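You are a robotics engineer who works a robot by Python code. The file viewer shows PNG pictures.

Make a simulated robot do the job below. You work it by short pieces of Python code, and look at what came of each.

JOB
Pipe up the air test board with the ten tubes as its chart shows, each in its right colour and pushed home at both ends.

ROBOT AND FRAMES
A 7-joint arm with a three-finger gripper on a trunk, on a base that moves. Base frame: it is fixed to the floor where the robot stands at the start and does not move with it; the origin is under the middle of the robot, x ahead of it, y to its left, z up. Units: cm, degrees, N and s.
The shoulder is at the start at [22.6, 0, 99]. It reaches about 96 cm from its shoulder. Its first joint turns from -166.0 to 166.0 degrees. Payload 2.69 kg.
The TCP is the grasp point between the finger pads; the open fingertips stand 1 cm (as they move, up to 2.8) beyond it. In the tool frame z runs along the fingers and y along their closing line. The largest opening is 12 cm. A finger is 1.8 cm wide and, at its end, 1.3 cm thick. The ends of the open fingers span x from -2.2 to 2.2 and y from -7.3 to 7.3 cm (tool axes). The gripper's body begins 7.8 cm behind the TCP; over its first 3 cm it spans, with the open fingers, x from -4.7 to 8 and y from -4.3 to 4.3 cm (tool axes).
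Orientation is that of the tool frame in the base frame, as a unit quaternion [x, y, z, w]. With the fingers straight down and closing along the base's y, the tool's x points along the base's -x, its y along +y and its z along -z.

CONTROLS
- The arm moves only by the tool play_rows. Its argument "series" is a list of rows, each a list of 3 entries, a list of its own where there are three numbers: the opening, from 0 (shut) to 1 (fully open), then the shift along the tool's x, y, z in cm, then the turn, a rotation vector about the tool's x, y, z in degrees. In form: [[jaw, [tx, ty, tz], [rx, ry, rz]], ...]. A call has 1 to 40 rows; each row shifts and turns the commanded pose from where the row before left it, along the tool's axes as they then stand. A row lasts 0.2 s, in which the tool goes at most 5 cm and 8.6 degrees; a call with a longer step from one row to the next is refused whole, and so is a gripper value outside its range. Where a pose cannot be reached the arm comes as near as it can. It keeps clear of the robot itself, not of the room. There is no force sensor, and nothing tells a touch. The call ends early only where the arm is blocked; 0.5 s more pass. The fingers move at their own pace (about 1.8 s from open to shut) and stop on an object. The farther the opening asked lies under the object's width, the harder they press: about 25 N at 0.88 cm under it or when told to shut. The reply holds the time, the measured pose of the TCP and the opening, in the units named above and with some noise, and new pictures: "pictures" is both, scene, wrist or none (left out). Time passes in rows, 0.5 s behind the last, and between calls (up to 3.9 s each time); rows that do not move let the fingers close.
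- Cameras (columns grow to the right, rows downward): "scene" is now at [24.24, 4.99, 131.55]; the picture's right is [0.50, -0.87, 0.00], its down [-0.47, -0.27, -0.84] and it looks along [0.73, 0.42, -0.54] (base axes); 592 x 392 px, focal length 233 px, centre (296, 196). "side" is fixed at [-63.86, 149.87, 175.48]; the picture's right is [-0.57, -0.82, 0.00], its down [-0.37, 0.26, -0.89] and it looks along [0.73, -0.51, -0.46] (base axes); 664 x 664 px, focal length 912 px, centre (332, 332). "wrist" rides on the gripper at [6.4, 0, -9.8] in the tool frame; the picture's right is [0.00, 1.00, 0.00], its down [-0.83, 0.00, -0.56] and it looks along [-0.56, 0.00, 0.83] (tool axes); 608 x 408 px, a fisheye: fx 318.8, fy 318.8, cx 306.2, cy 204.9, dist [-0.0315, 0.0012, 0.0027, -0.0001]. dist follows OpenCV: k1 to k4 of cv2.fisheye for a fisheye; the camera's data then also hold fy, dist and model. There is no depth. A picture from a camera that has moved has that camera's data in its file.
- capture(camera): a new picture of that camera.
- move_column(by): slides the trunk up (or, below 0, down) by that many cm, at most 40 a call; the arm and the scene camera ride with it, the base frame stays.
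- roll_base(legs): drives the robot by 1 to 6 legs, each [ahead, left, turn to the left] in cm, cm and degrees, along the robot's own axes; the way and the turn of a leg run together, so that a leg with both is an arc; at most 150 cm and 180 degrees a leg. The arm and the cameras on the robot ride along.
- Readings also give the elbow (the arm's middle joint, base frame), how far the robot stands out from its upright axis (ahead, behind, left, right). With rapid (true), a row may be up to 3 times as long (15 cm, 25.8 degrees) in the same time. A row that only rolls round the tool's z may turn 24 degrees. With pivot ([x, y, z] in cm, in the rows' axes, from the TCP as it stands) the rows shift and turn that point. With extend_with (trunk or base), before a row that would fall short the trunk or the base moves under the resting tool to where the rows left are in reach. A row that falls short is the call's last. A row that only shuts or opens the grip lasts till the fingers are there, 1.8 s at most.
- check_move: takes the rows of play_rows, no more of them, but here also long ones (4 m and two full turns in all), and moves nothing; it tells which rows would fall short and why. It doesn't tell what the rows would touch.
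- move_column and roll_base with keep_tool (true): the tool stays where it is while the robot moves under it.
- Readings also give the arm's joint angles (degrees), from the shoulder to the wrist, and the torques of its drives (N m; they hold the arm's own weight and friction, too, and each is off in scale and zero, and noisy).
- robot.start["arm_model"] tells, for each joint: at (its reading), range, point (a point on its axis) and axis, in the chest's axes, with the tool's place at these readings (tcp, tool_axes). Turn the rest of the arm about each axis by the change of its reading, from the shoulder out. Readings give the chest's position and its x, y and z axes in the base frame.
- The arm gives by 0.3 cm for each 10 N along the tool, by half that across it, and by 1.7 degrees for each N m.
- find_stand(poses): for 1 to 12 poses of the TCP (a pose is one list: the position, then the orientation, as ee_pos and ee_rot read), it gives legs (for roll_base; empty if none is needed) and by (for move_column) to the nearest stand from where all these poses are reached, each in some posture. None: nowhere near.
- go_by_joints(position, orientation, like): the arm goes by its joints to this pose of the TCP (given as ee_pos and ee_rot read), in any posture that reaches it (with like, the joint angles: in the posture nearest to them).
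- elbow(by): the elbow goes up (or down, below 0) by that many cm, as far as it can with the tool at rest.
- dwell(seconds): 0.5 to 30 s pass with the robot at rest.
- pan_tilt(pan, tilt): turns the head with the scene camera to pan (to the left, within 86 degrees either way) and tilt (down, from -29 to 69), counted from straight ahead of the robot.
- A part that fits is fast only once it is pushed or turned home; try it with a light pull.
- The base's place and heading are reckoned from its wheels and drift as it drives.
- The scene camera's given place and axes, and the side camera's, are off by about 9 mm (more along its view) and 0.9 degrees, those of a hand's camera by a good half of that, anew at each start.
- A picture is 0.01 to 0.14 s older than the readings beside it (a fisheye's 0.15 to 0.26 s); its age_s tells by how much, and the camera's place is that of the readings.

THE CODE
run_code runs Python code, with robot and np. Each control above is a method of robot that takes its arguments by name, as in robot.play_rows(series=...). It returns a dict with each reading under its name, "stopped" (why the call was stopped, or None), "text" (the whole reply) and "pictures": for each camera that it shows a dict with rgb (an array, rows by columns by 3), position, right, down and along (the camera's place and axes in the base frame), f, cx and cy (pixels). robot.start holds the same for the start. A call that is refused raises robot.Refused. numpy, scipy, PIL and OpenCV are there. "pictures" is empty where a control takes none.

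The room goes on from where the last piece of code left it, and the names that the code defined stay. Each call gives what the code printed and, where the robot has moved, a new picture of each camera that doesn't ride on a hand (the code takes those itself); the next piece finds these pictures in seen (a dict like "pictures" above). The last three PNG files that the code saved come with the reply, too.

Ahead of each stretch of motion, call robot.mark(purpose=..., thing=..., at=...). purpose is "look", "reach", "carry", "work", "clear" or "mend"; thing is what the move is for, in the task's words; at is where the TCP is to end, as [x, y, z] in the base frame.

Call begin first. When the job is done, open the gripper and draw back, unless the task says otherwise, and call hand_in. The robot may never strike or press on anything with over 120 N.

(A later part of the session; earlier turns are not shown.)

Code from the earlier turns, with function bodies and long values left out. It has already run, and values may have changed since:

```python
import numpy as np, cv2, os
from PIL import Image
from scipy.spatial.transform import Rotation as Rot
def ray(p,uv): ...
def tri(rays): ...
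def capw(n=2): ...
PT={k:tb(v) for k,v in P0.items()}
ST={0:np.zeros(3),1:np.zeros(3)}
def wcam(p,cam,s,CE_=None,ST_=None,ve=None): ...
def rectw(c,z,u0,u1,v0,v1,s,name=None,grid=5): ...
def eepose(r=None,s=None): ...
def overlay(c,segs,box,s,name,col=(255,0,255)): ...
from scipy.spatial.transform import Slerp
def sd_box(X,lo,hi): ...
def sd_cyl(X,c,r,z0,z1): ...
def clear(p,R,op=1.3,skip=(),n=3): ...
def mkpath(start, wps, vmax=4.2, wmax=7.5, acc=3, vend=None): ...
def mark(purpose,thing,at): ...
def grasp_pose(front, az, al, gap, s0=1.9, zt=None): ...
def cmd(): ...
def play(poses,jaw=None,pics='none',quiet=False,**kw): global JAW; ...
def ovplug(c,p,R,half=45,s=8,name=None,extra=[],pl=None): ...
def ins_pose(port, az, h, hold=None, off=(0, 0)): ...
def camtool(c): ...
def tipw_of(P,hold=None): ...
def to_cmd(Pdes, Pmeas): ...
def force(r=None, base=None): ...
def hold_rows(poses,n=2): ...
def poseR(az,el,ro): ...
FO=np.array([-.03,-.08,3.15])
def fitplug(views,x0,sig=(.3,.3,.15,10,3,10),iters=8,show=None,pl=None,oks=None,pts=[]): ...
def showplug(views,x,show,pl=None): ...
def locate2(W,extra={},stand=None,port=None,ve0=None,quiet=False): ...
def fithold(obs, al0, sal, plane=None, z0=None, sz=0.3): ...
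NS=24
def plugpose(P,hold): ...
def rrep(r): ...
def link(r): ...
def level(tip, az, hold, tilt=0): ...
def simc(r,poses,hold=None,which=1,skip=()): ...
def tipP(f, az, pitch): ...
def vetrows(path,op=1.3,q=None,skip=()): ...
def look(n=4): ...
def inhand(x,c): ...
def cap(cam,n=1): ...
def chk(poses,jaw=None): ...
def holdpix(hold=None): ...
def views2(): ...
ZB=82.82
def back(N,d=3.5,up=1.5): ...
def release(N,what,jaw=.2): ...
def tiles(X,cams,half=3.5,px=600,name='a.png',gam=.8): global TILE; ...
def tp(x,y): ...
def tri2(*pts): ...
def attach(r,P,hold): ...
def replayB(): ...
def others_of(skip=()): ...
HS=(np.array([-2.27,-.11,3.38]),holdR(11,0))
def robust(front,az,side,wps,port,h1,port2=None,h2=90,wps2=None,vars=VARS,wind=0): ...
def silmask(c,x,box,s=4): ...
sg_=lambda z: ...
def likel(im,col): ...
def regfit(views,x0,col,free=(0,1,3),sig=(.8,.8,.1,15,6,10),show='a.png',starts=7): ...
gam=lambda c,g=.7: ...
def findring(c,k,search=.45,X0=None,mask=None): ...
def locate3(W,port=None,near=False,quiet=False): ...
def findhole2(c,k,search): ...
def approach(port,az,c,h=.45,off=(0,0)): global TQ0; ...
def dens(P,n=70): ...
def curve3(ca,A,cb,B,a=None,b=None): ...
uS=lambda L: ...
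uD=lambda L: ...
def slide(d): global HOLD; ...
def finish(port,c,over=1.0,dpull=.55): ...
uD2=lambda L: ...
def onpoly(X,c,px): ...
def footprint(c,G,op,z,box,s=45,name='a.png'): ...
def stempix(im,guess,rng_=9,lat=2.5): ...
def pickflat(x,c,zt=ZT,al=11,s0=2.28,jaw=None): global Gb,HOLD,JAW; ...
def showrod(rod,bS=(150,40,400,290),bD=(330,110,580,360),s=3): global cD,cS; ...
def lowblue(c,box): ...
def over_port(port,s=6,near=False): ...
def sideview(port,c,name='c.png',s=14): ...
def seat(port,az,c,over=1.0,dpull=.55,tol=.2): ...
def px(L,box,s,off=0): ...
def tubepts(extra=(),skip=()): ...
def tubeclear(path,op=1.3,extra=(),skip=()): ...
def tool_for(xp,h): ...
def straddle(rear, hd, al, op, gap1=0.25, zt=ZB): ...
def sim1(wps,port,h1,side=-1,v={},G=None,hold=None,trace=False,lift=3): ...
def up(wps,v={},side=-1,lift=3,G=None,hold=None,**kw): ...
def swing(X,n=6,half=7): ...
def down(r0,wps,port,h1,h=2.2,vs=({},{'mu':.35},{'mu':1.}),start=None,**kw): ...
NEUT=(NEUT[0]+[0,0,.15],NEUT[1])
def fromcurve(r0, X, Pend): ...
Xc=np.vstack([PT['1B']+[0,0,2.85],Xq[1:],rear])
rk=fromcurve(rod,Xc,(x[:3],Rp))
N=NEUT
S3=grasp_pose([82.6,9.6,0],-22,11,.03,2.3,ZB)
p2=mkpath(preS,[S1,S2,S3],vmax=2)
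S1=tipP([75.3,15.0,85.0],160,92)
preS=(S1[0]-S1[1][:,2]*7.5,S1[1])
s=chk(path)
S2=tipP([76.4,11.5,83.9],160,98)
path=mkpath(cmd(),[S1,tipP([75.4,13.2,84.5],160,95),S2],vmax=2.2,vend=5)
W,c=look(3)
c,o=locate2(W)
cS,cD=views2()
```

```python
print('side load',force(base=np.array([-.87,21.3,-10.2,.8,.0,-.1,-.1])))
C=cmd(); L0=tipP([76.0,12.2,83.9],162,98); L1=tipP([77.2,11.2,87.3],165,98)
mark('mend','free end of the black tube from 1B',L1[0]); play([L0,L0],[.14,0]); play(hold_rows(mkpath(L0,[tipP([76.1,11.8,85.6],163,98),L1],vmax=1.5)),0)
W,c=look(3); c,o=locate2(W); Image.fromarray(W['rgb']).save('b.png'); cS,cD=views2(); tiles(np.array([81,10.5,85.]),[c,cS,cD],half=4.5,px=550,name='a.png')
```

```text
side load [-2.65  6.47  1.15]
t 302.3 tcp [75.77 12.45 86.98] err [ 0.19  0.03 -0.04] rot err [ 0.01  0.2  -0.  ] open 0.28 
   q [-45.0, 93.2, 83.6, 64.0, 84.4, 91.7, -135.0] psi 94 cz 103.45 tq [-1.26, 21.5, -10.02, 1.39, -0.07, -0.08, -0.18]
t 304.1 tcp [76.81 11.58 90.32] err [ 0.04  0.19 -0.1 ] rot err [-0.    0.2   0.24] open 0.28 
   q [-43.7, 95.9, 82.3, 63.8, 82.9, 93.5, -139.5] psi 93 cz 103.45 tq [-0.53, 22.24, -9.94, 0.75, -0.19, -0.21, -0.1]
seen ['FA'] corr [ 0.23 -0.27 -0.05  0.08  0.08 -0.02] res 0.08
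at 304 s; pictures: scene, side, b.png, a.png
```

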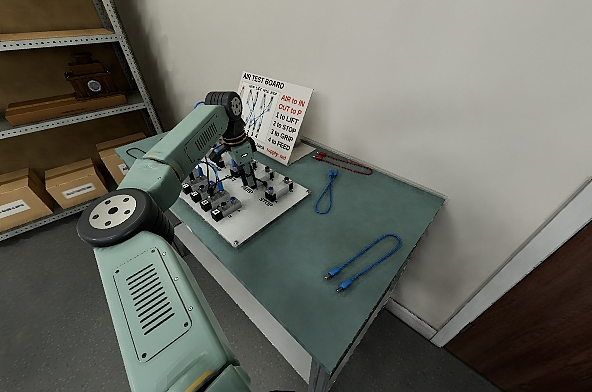

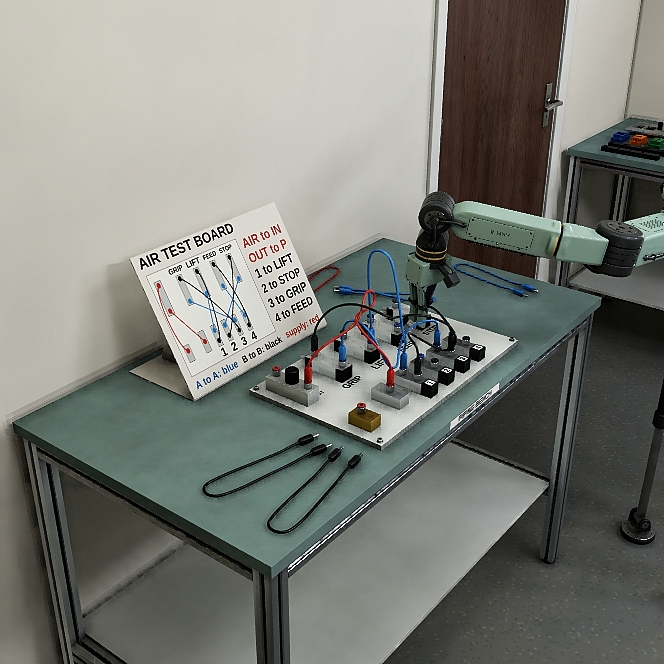

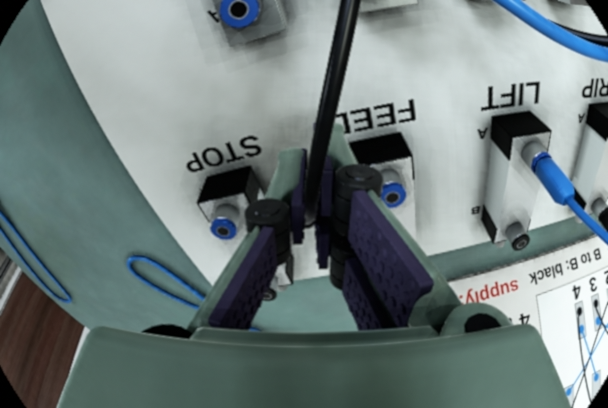

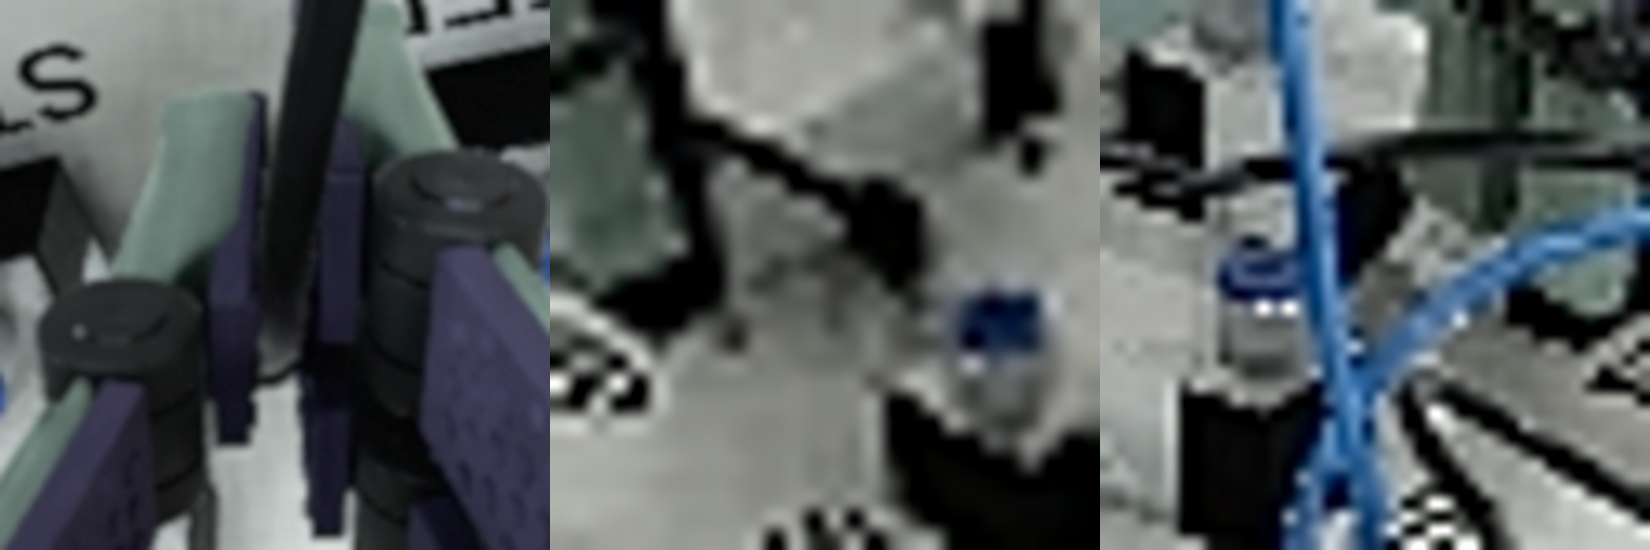

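```python
e=tri2((285,345),(865,205)); t=tri2((285,345),(925,330)); print(e,t); print('tips',eepose()[0]+eepose()[1]@FO)
x=regfit([cS],[82,10,84.7,-15,60,0],'black',free=(0,1,4),sig=(.6,.6,.3,6,12,10),show=None); showplug([cS,cD,c],x,'a.png')
```

```text
(array([81.59, 10.46, 86.07]), array([ 0. ,  0.1, -0.3,  0.6])) (array([83.26, 10.04, 84.19]), array([-0.2, -0.6,  1.6, -3. ]))
tips [77.23 11.39 87.2 ]
region fit [ 82.3    9.92  84.7  -15.    62.9    0.  ] score 5.6
at 304 s; pictures: a.png
```

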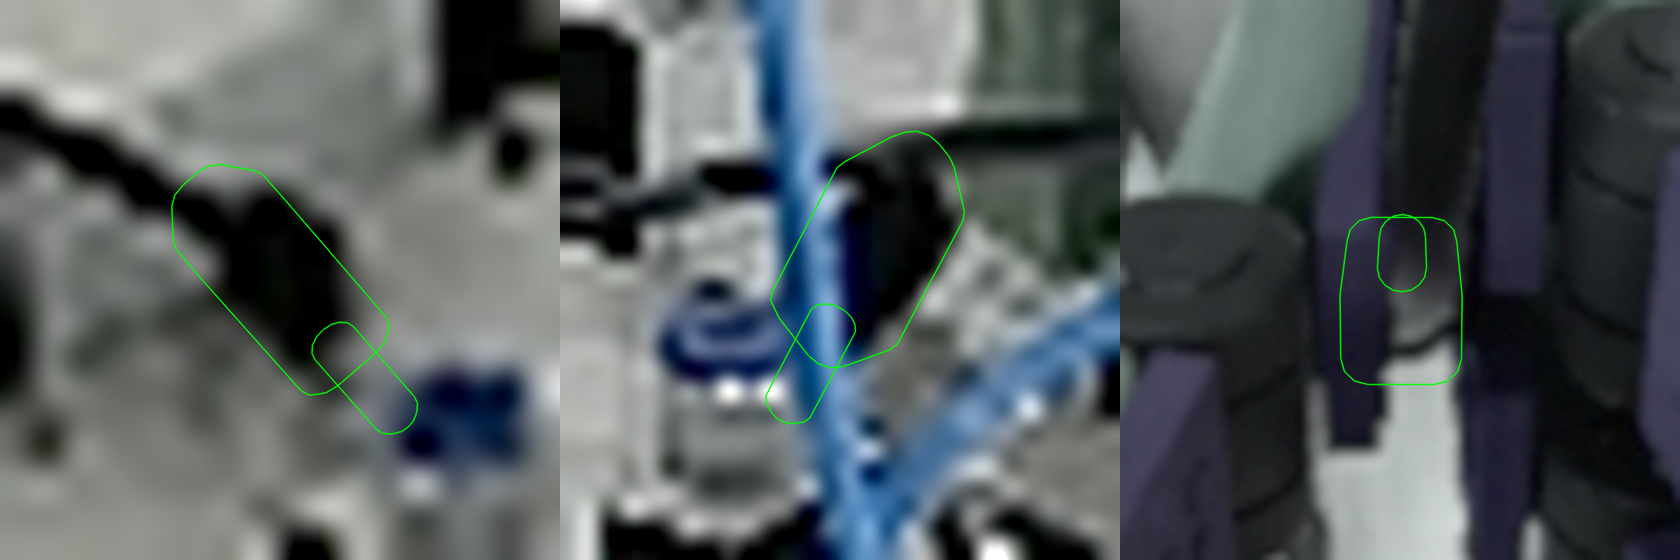

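```python
L2=tipP([75.0,13.0,83.75],155,92); path=mkpath(cmd(),[tipP([75.9,12.3,86.2],160,95),L2],vmax=1.6); vetrows(path,.5); tubeclear([L2]*3,.5)
play(path,0,quiet=True); L3=tipP([74.75,12.25,83.75],160,92); print(clear(*L3,op=2.4))
play(hold_rows([L3],2),.2); W,c=look(3); c,o=locate2(W); Image.fromarray(W['rgb']).save('b.png'); cS,cD=views2(); tiles(np.array([80,10.5,84.]),[c,cS,cD],half=4.5,px=550,name='a.png')
```

```text
end q [ -42.   95.   86.   61.   86.   95. -128.] psi 91 min margin 20.1 max step 4 arm (14.7, '3Aplug') err 0.01
  rows 6 hand ((0.85, 'pair', 'board'), 5) psi [93, 93, 92, 91, 91, 91]
  tubes {'R1': (13.0, 2, 'box'), 'GA': (2.4, 2, 'cam'), 'GB': (1.0, 2, 'cam'), 'LA': (9.2, 2, 'box')}
[(0.85, 'pair', 'board'), (1.36, 'pair', 'cylF'), (1.82, 'single', 'valve4')]
t 306.4 tcp [74.65 12.43 86.82] err [ 0.01  0.05 -0.08] rot err [-0.03  0.28  0.06] open 2.38 
   q [-43.5, 95.0, 86.3, 63.8, 85.9, 94.2, -134.1] psi 91 cz 103.45 tq [0.03, 21.82, -9.32, 0.5, -0.08, 0.06, -0.11]
seen ['4A'] corr [ 0.14 -0.21 -0.02  0.05  0.03  0.03] res 0.05
at 306 s; pictures: scene, side, b.png, a.png
```

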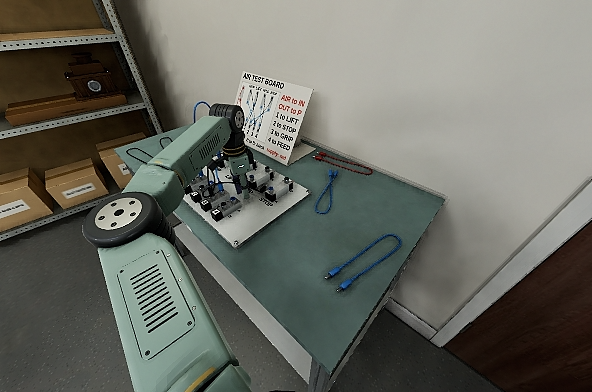

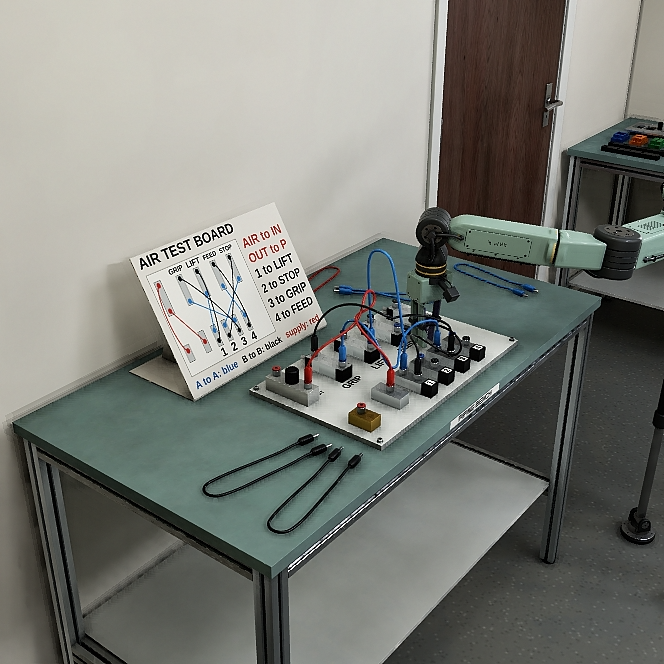

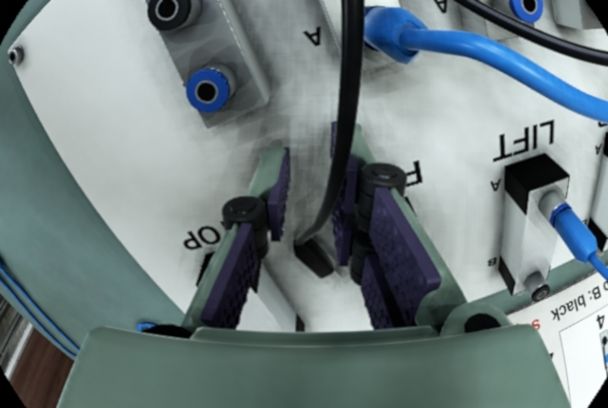

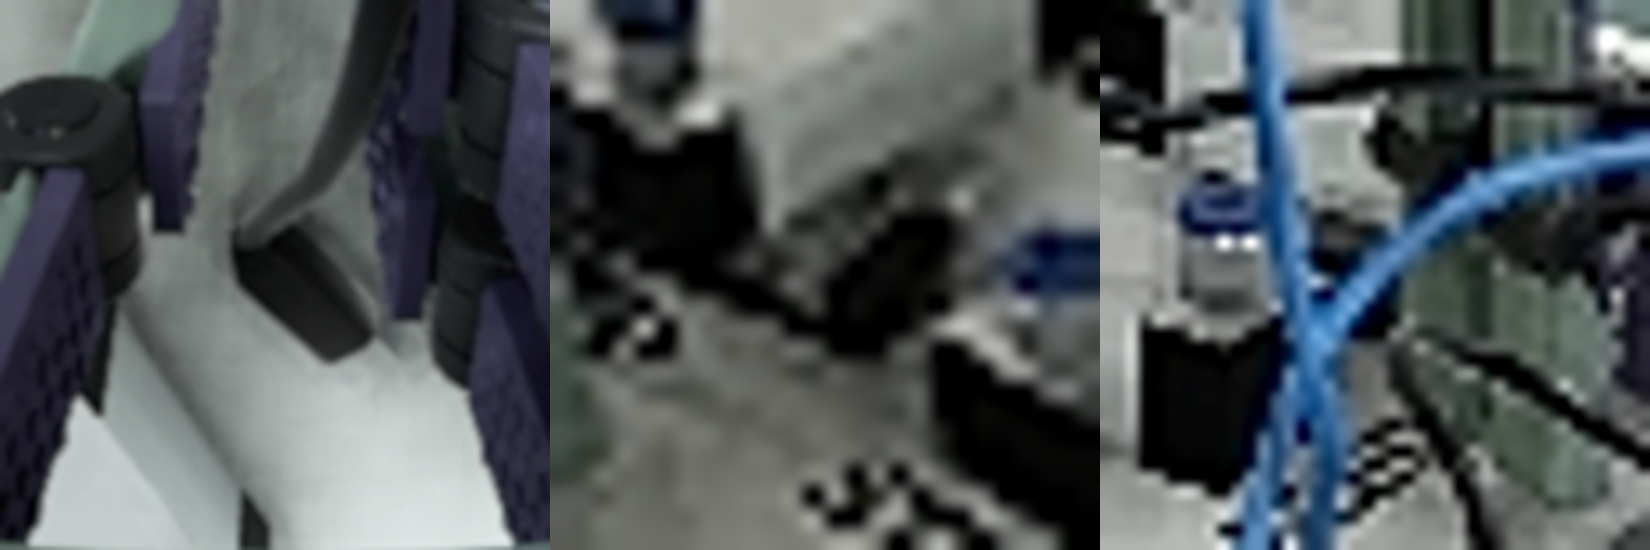

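```python
x=regfit([c,cS],[82.3,11.0,ZB+.62,18,0,0],'black',sig=(.5,.5,.1,8,6,10),show=None); x=fitplug([c],x,sig=(.15,.15,.02,5,.5,1),show='a.png'); Rp=poseR(x[3],0,0); rear=x[:3]-Rp[:,0]*2.85; print('rear',rear)
A=np.array([tp(*p)[1] for p in [(250,235),(300,195),(340,140),(365,70),(385,5)]]); B=np.array([tp(*p)[1] for p in [(835,335),(760,295),(700,262),(620,215),(552,175)]])
rb=[ray(cS,p) for p in dens(B)]; Xn=[]
for p in A:
    ra=ray(c,p); best=min(rb,key=lambda r:abs(np.cross(ra[1],r[1])@(r[0]-ra[0]))/np.linalg.norm(np.cross(ra[1],r[1]))); Xn.append(tri([ra,best])[0])
print(np.round(Xn,1))
rectw(gam(c),ZB+.62,74,88,4,17,60,'b.png',1);
```

```text
region fit [82.19 10.98 83.44 15.92  0.    0.  ] score 45.5
plug [82.19 10.97 83.44 16.42 -0.01 -0.14] +- [0.06 0.05 0.02 1.74 0.5  0.99]
rear [79.45 10.16 83.44]
[[77.9 10.9 85.4]
 [77.7 11.7 85.3]
 [76.2 12.8 86.9]
 [76.1 13.3 86.3]
 [75.9 13.6 85.9]]
at 306 s; pictures: a.png, b.png
```

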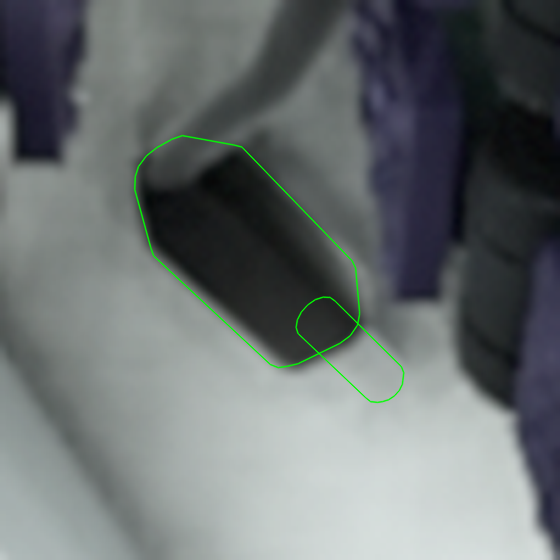

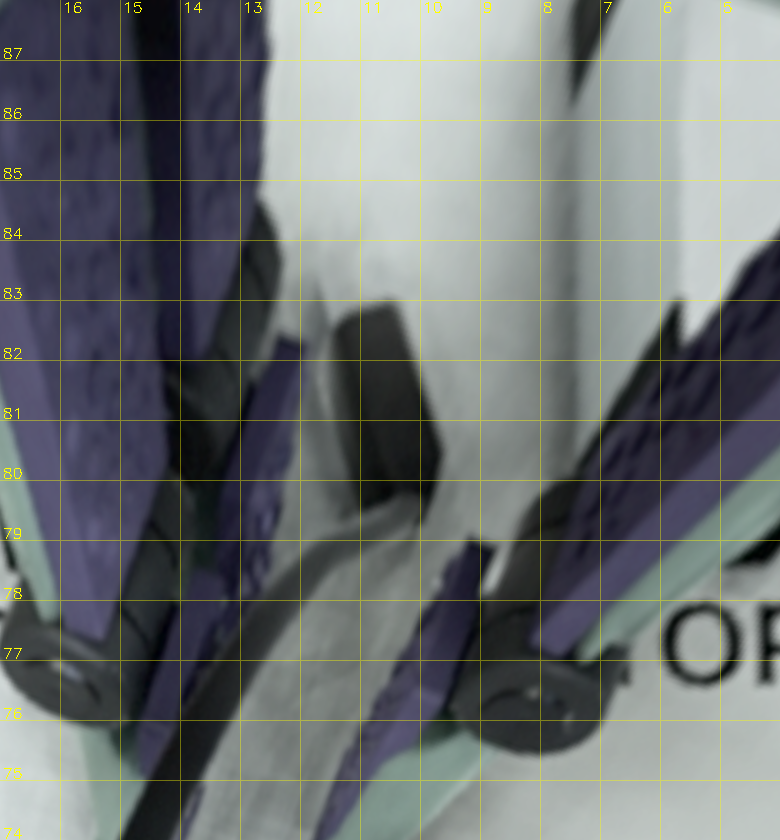

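```python
def thick(op):
    h=op/2; P=[]
    for d in np.arange(0,4.5,.35):
        t=1.3+.13*d
        for xx in(-2.2,-1.6,-1,-.4,.4,1,1.6,2.2): P+=[[xx,h,-d],[xx,h+t,-d]]
        for xx in(-.9,0,.9): P+=[[xx,-h,-d],[xx,-h-t,-d]]
    return np.array(P)+FO
def tclear(P,op):
    X=thick(op)@P[1].T+P[0]; D={k:sd_box(X,[78.8,PT[k+'A'][1]-1.57,70],[88.7,PT[k+'A'][1]+1.57,85.9]).min() for k in 'LFS'}
    D.update({k:sd_cyl(X,PT[k],.82,80,PT[k][2]).min() for k in('FA','SA','4A')}); D.update({'v'+k:sd_box(X,[61.4,PT[k+'A'][1]-1.3,70],[71.1,PT[k+'A'][1]+1.3,85.7]).min() for k in '34'}); k=min(D,key=D.get); return round(float(D[k]),2),k
Xt=dens(np.array([rear,[77.75,11.5,85.2],[76.2,12.7,86.8],[74.5,13.75,88.3],[72.8,14.6,89.6]]),60)
Xp=np.array([x[:3]+Rp[:,0]*s for s in np.linspace(-2.4,1.5,20)]); rp=np.where(np.linspace(-2.4,1.5,20)<=0,.64,.28)
def rep(P,op):
    T=(Xt-P[0])@P[1]-FO; m=(abs(T[:,0])<2.25)&(T[:,2]<0); S=(Xp-P[0])@P[1]-FO; a=(abs(S[:,0])<2.3)&(S[:,2]<rp); b=(abs(S[:,0])<1.0)&(S[:,2]<rp)
    return tclear(P,op),'tube push %.2f'%(T[m,1].max()+.27-op/2) if m.any() else 'tube free','depth at rear %.1f'%-T[np.argmin(abs(T[:,0]-2.2)),2],'plug pair %.2f'%(op/2-(S[a,1]+rp[a]).max()) if a.any() else '','single %.2f'%(op/2+(S[b,1]-rp[b]).min()) if b.any() else ''
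Pc=camtool(c); print('now',Pc[0]+Pc[1]@FO,rep(Pc,2.4))
op=2.55; Gf=grasp_pose([82.3,10.5,0],-1,11,.03,2.3,ZB)
wp=[tipP([76.2,11.6,85.0],160,100),tipP([77.8,10.9,85.4],166,106),tipP([79.3,10.55,84.6],176,104),Gf]
path=mkpath(Pc,wp,vmax=1.3,wmax=4,vend=4)
for P in path: print(np.round(P[0]+P[1]@FO,1),rep(P,op))
```

```text
now [74.69 12.58 83.55] ((1.15, 'F'), 'tube push 0.33', 'depth at rear 6.0', '', '')
[74.8 12.5 83.7] ((1.03, 'F'), 'tube push 0.29', 'depth at rear 5.9', '', '')
[75.1 12.3 84.1] ((0.74, 'F'), 'tube push 0.35', 'depth at rear 5.4', '', '')
[75.7 11.9 84.7] ((0.23, 'F'), 'tube push 0.45', 'depth at rear 4.7', '', '')
[76.5 11.5 85.1] ((0.28, 'F'), 'tube push 0.54', 'depth at rear 3.9', '', '')
[77.1 11.2 85.3] ((0.31, 'F'), 'tube push 0.61', 'depth at rear 3.4', '', '')
[77.8 10.9 85.4] ((0.34, 'F'), 'tube push 0.66', 'depth at rear 2.8', '', '')
[78.4 10.7 85.3] ((0.43, 'F'), 'tube push 0.72', 'depth at rear 2.4', '', '')
[78.9 10.6 85. ] ((0.43, 'F'), 'tube push 0.71', 'depth at rear 2.4', '', '')
[79.4 10.5 84.5] ((0.36, 'F'), 'tube push 0.51', 'depth at rear 2.2', '', '')
[79.7 10.5 83.9] ((0.29, 'F'), 'tube push 0.42', 'depth at rear 2.6', 'plug pair 0.62', 'single 0.40')
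[79.9 10.5 83.4] ((0.25, 'F'), 'tube push 0.29', 'depth at rear 2.8', 'plug pair 0.20', 'single 0.39')
[80.  10.5 83.3] ((0.21, 'F'), 'tube push 0.30', 'depth at rear 2.8', 'plug pair 0.21', 'single 0.38')
at 306 s; pictures: none, as the robot has not moved
```

```python
off=cmd()[0]-Pc[0]; off[2]=0; print(off); W_=[(P[0]+off,P[1]) for P in [wp[0],wp[1],tipP([79.0,10.62,85.0],174,104)]]
mark('reach','free end of the black tube from 1B',Gf[0]); play(hold_rows(mkpath(cmd(),W_,vmax=1.5,wmax=5)),op/12)
W,c=look(3); c,o=locate2(W); Image.fromarray(W['rgb']).save('b.png'); x1=regfit([c],x,'black',sig=(.5,.5,.1,8,6,10),show=None); x1=fitplug([c],x1,sig=(.15,.15,.02,5,.5,1),show='a.png'); Pc=camtool(c); print(Pc[0]+Pc[1]@FO)
```

```text
[ 0.04 -0.31  0.  ]
t 308.5 tcp [78.24 10.57 87.95] err [-0.02  0.1  -0.1 ] rot err [ 0.08  0.15 -0.04] open 2.52 
   q [-46.7, 92.7, 82.0, 70.0, 83.3, 86.3, -151.3] psi 95 cz 103.45 tq [-0.58, 21.35, -10.49, 0.85, -0.2, -0.38, -0.18]
no marks seen
region fit [82.59 10.62 83.44 16.06 -0.01 -0.14] score 34.9
plug [82.64 10.69 83.44 18.9   0.   -0.28] +- [0.06 0.05 0.02 1.44 0.5  0.99]
[79.25 10.38 84.95]
at 309 s; pictures: scene, side, b.png, a.png
```

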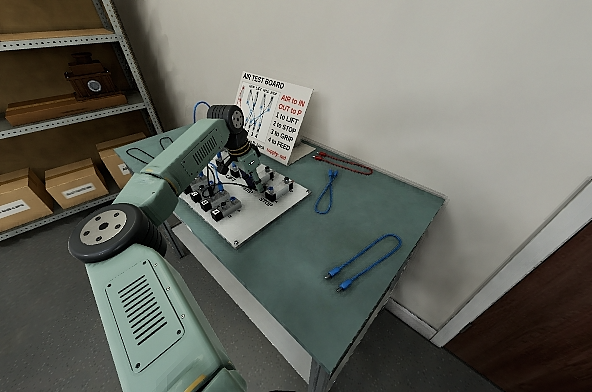

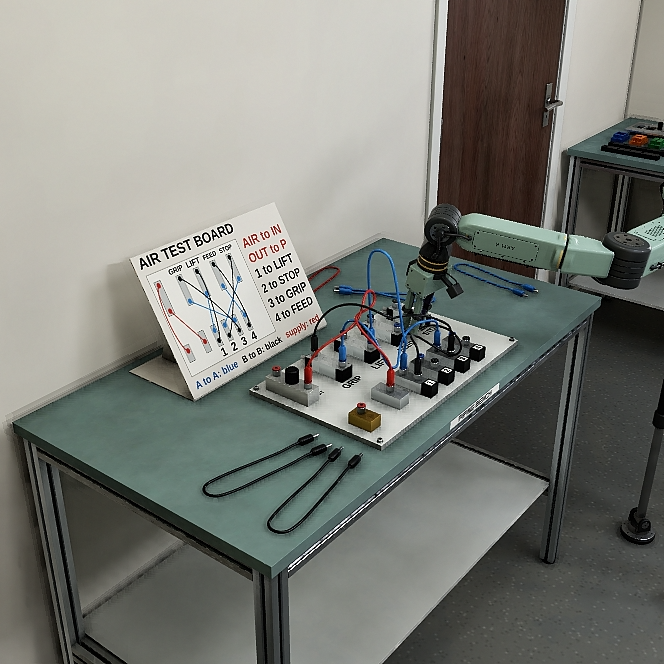

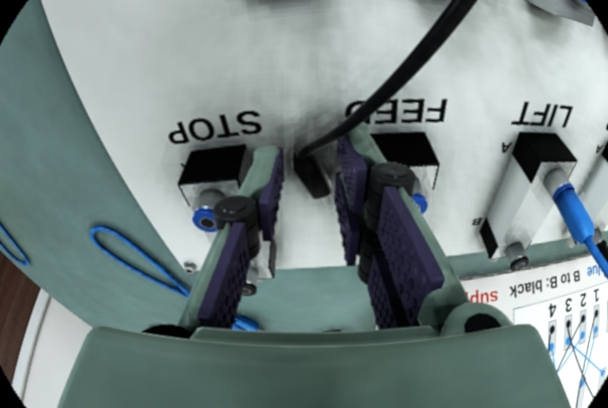

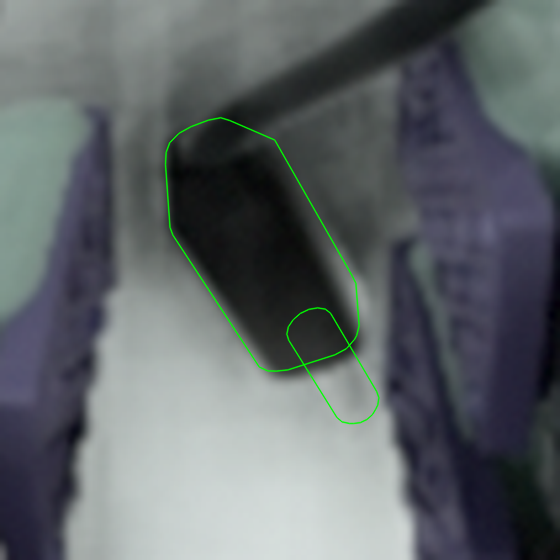

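```python
Gf=grasp_pose([x1[0]+.08,x1[1]-.47,0],0,11,.03,2.3,ZB); Gc=to_cmd(Gf,Pc); Gc[0][2]=Gf[0][2]; Gc=(Gc[0],Gf[1]); C=cmd()
play(hold_rows(mkpath(C,[(Gc[0]+[-.35,0,.9],Slerp([0,1],Rot.from_matrix([C[1],Gc[1]]))(.8).as_matrix()),Gc],vmax=1.0,wmax=4)))
Wa,ca=look(3); Image.fromarray(Wa['rgb']).save('b.png'); xa=regfit([ca],x1,'black',sig=(.5,.5,.1,8,6,10),show='a.png'); inhand(xa,ca)
```

```text
t 310.3 tcp [79.57 10.34 86.36] err [-0.01  0.12  0.  ] rot err [ 0.13 -0.02 -0.05] open 2.52 
   q [-43.7, 91.4, 83.0, 68.7, 87.3, 87.0, -158.7] psi 95 cz 103.9 tq [-1.43, 20.54, -9.53, 1.39, -0.03, -0.1, -0.18]
region fit [82.49 10.62 83.44 17.34  0.   -0.28] score 32.8
in hand: front [-2.25  0.35  3.34] lean 10.3 yaw 17.6 s0 2.25
at 310 s; pictures: scene, side, b.png, a.png
```

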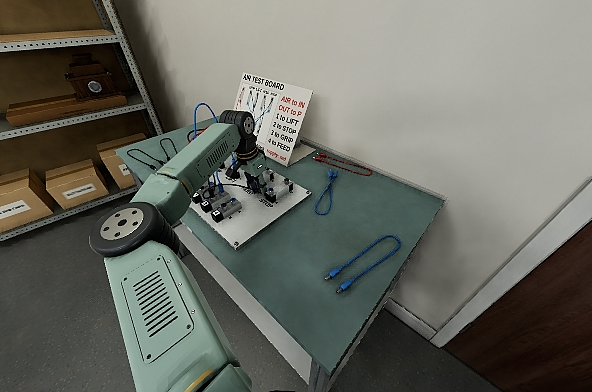

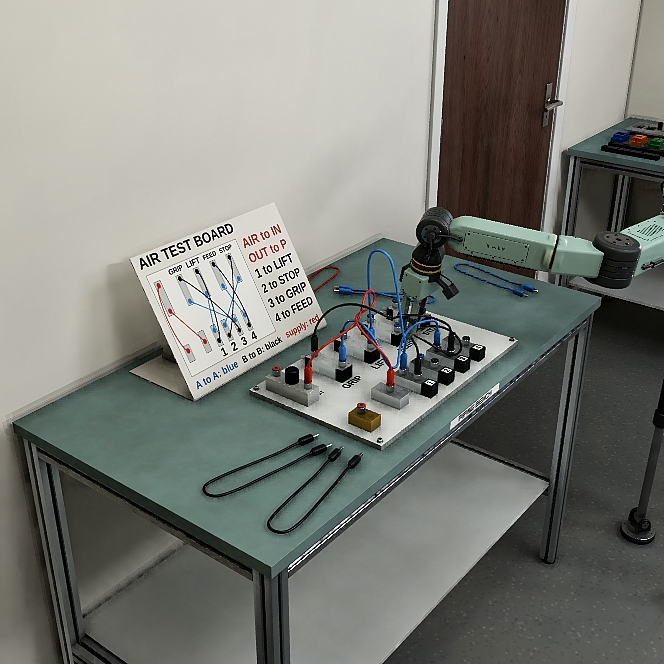

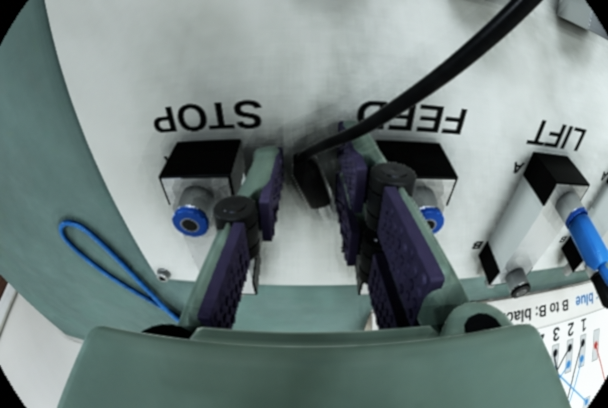

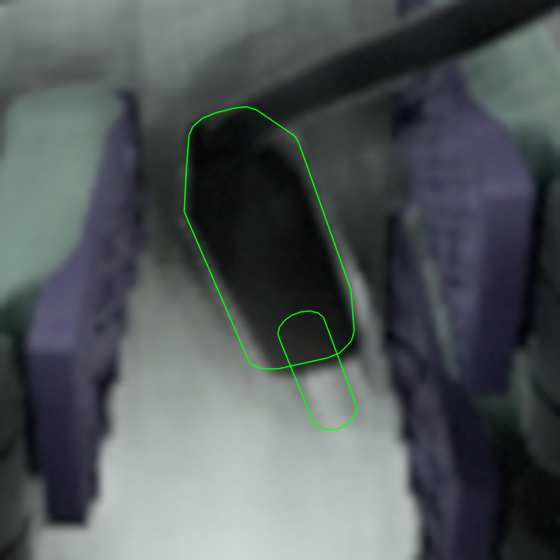

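```python
C=cmd(); play([C,C],[.14,0]); Wb,cb=look(4); Gb=cmd(); Image.fromarray(Wb['rgb']).save('b.png'); P=camtool(cb)
ob=stempix(cb['rgb'],holdpix(HS)['front']); print(ob,holdpix(HS)); Image.fromarray(ovplug(gam(cb),*plugpose(P,HS),55,7)).save('a.png')
```

```text
t 311.5 tcp [79.61 10.26 86.61] err [0.03 0.03 0.25] rot err [ 0.01 -0.04 -0.04] open 1.29 
   q [-43.7, 91.6, 82.8, 68.8, 87.2, 87.1, -158.8] psi 95 cz 103.9 tq [-0.33, 20.13, -9.61, 0.63, -0.03, -0.25, -0.15]
{'front': array([310.91, 206.67]), 'tip': array([310.91, 219.67])} {'tip': array([308.18, 219.91]), 'front': array([308.41, 206.17]), 'rim': array([308.89, 157.44])}
at 312 s; pictures: scene, side, b.png, a.png
```

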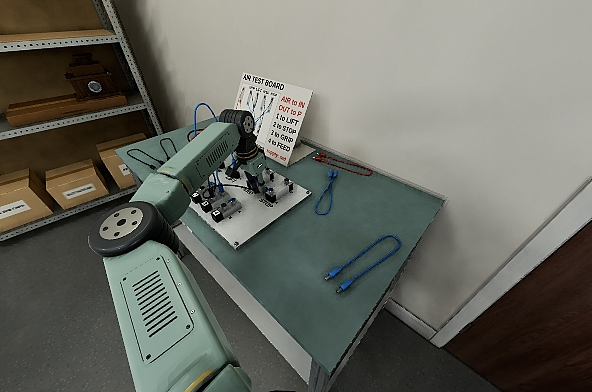

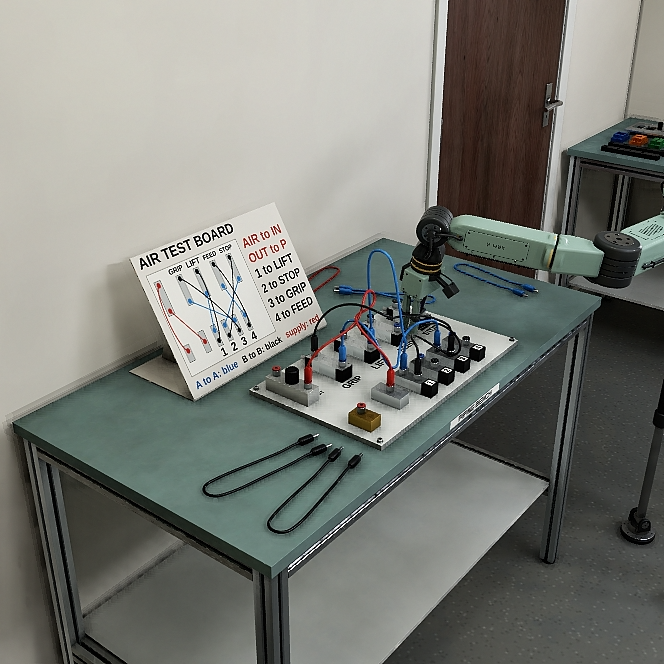

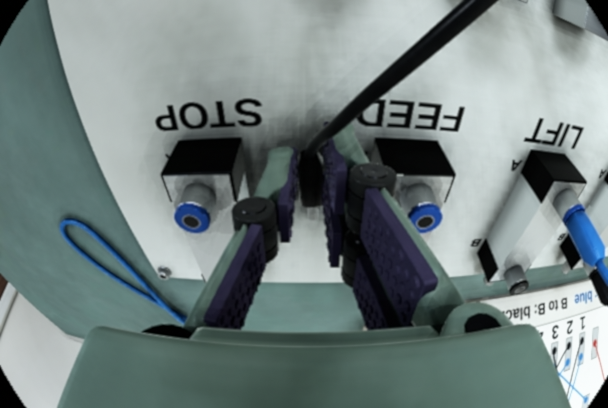

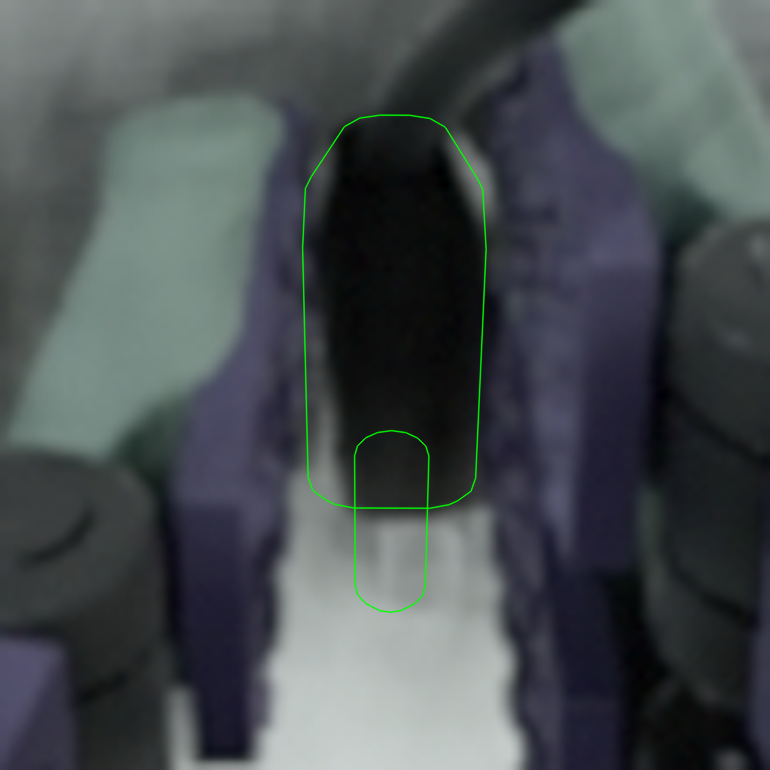

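```python
Pz=(np.r_[P[0][:2],86.48],P[1])
HOLD=fithold({'front':np.array([311.2,207.3]),'tip':np.array([311.9,220.7]),'rim':np.array([309.0,158.3])},10.5,1.0,plane=(Pz,ZB+.62,.1))
r,hK=attach(rk,Gb,HOLD); t0=tipw_of(Gb)[0]; print(t0,link(r))
def second2(r,hK,wps,port,h2,h=2.6,**kw):
    path=mkpath(Gb,[level(t,hh,HOLD,tl) for t,hh,tl in wps]+[ins_pose(port,h2,h)],**kw); r2=r.copy(); r2.log=[]; simc(r2,path+[ins_pose(port,h2,-1.5)],hK,2)
    print(link(r2),rrep(r2),np.round(r2.pts()[:NS+1:3]).astype(int).tolist()); vetrows(path); tubeclear(path); return r2,path
for w in ([(t0+[0,0,4.5],178,90),([83,9,97],150,70),([84,11,105],115,35),([87,18,104],92,8),([87.3,24,96],90,0)],
          [(t0+[0,0,4.5],178,90),([81,8,98],150,70),([78,8,107],110,35),([84,16,108],92,8),([87.3,24,98],90,0)]):
    r2,path=second2(r,hK,w,'LB',90,wmax=7.8); print(chk(path))
```

```text
hold [-2.41  0.03  3.51 10.16  2.65] +- [0.07 0.01 0.1  0.61 0.32] res [-0.15 -0.93  0.02  0.37  0.11  0.47 -0.34  0.88  0.5 ]
[84.11 10.33 83.4 ] (-222, -130)
(-240, 44) apex [75. 24. 85.] minz 84.6 E 454 tw 53 [[66, 29, 90], [69, 29, 94], [74, 28, 93], [77, 27, 88], [75, 24, 85], [75, 23, 89], [79, 25, 93], [84, 25, 94], [87, 25, 90]]
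  end q [ -23.  105.  122.   70.  147.   77. -109.] psi 55 min margin 2.7 max step 8 arm (9.1, 'SA') err 0.01
  rows 24 hand ((0.88, 'pair', 'board'), 0) psi [95, 93, 86, 78, 70, 62, 56, 55]
  tubes {'R1': (9.2, 21, 'single'), 'GA': (8.3, 2, 'cam'), 'GB': (8.0, 2, 'cam'), 'LA': (5.2, 23, 'single')}
every row is in reach
(-256, 40) apex [68. 21. 96.] minz 93.2 E 565 tw 58 [[66, 29, 90], [68, 29, 94], [73, 26, 96], [72, 22, 94], [68, 21, 96], [73, 23, 96], [78, 24, 95], [83, 25, 93], [87, 25, 90]]
  end q [ -24.  103.  119.   70.  150.   78. -108.] psi 58 min margin 0.1 max step 7 arm (9.0, 'SA') err 0.01
  rows 25 hand ((0.91, 'pair', 'board'), 0) psi [95, 93, 86, 79, 71, 63, 58, 58, 58]
  tubes {'R1': (9.1, 22, 'single'), 'GA': (8.5, 2, 'cam'), 'GB': (8.2, 2, 'cam'), 'LA': (5.2, 24, 'single')}
every row is in reach
at 312 s; pictures: scene, side
```

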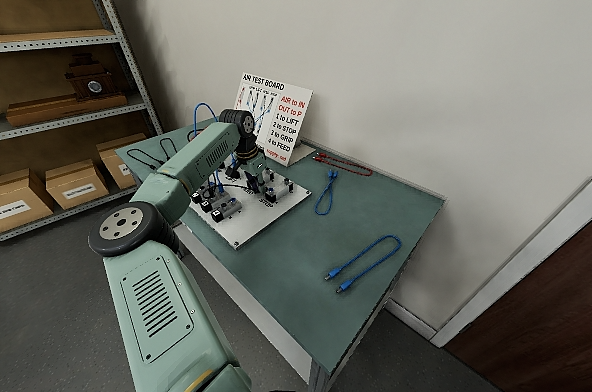

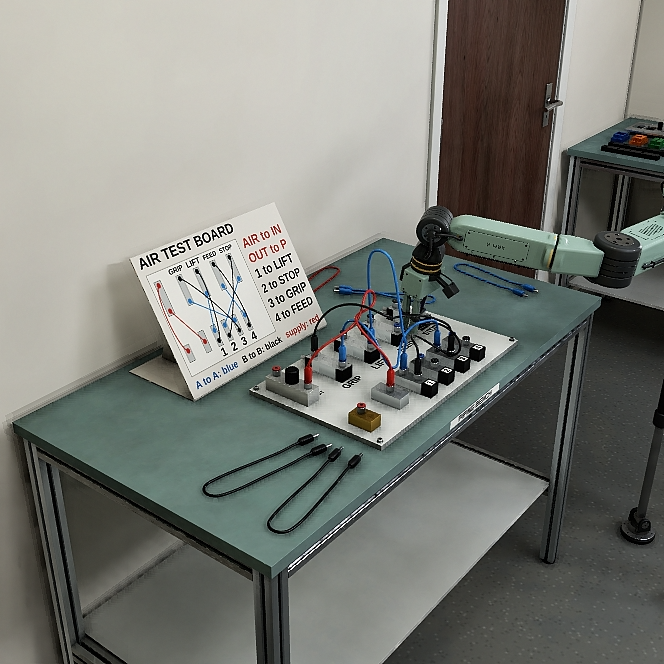

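```python
w=[(t0+[0,0,4.5],178,90),([82,9,97],150,70),([81,10,106],112,35),([85,17,107],90,10)]
path=mkpath(Gb,[level(t,hh,HOLD,tl) for t,hh,tl in w],wmax=7.8); s=chk(path); print(s)
mark('carry','second end of the black tube from 1B to LIFT B',ins_pose('LB',85,-1.5)[0]); play(hold_rows(path,1),0)
W,c=look(2); Image.fromarray(W['rgb']).save('b.png'); cS,cD=views2(); A=overlay(gam(cS),[],(160,80,300,230),5.6,None); B=overlay(gam(cD),[],(340,225,490,375),5.6,None); Image.fromarray(np.hstack([A,B])).save('a.png')
```

```text
every row is in reach
t 316.8 tcp [ 85.21  14.97 111.95] err [0.1  0.17 0.  ] rot err [ 0.04 -0.14  0.22] open 0.0 
   q [-32.9, 114.9, 94.9, 80.6, 134.5, 90.3, -87.6] psi 70 cz 103.88 tq [-0.63, 19.44, -9.95, -2.51, 1.89, -0.08, -0.23]
at 317 s; pictures: scene, side, b.png, a.png
```

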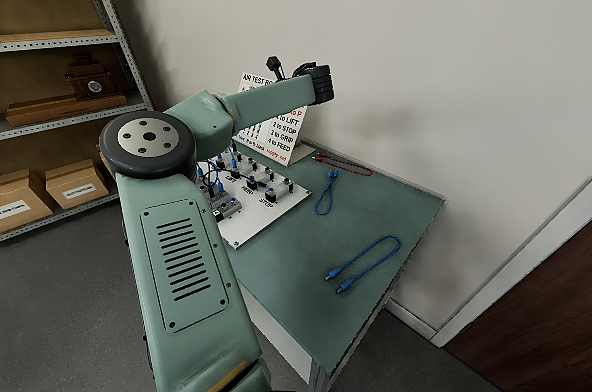

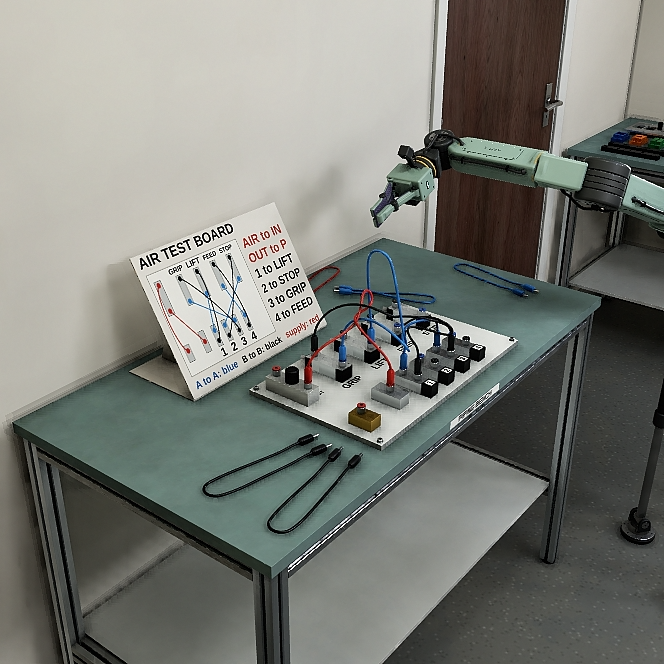

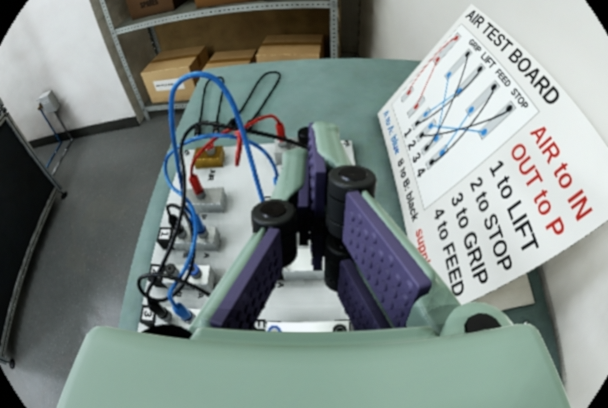

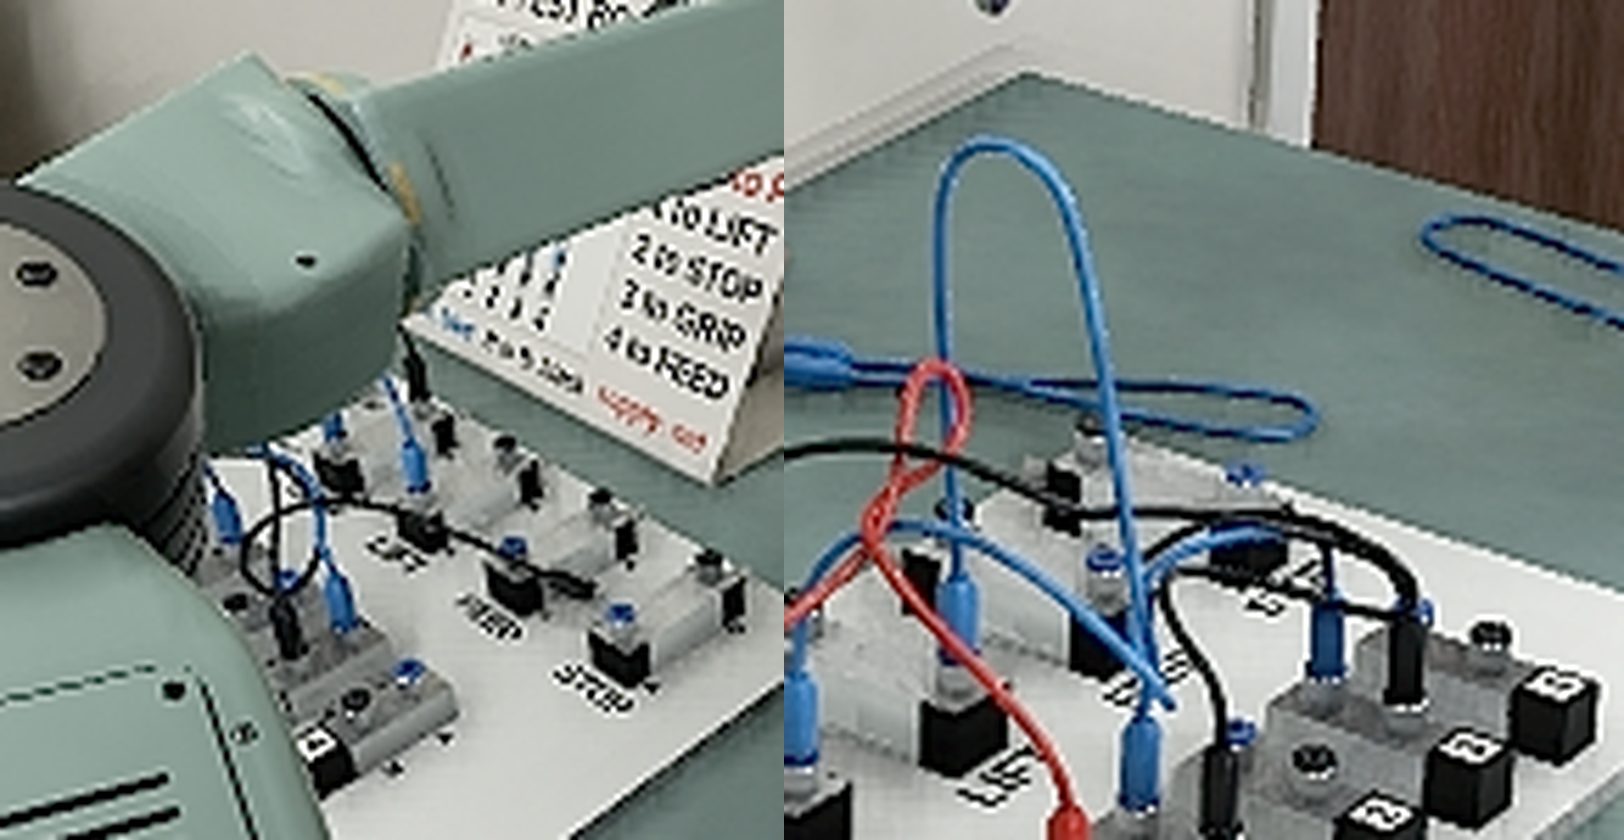

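```python
cS,cD=wcam(cap('scene',8),'scene',max(ST)),wcam(cap('side',8),'side',0); W=capw(5); c,o=locate2(W)
Image.fromarray(overlay(gam(cS),[],(195,150,290,215),16,None)).save('a.png'); Image.fromarray(overlay(gam(c),[],(120,150,320,340),6,None)).save('b.png'); Image.fromarray(overlay(gam(cD),[],(375,300,475,385),14,None)).save('c.png')
```

```text
no marks seen
at 317 s; pictures: a.png, b.png, c.png
```

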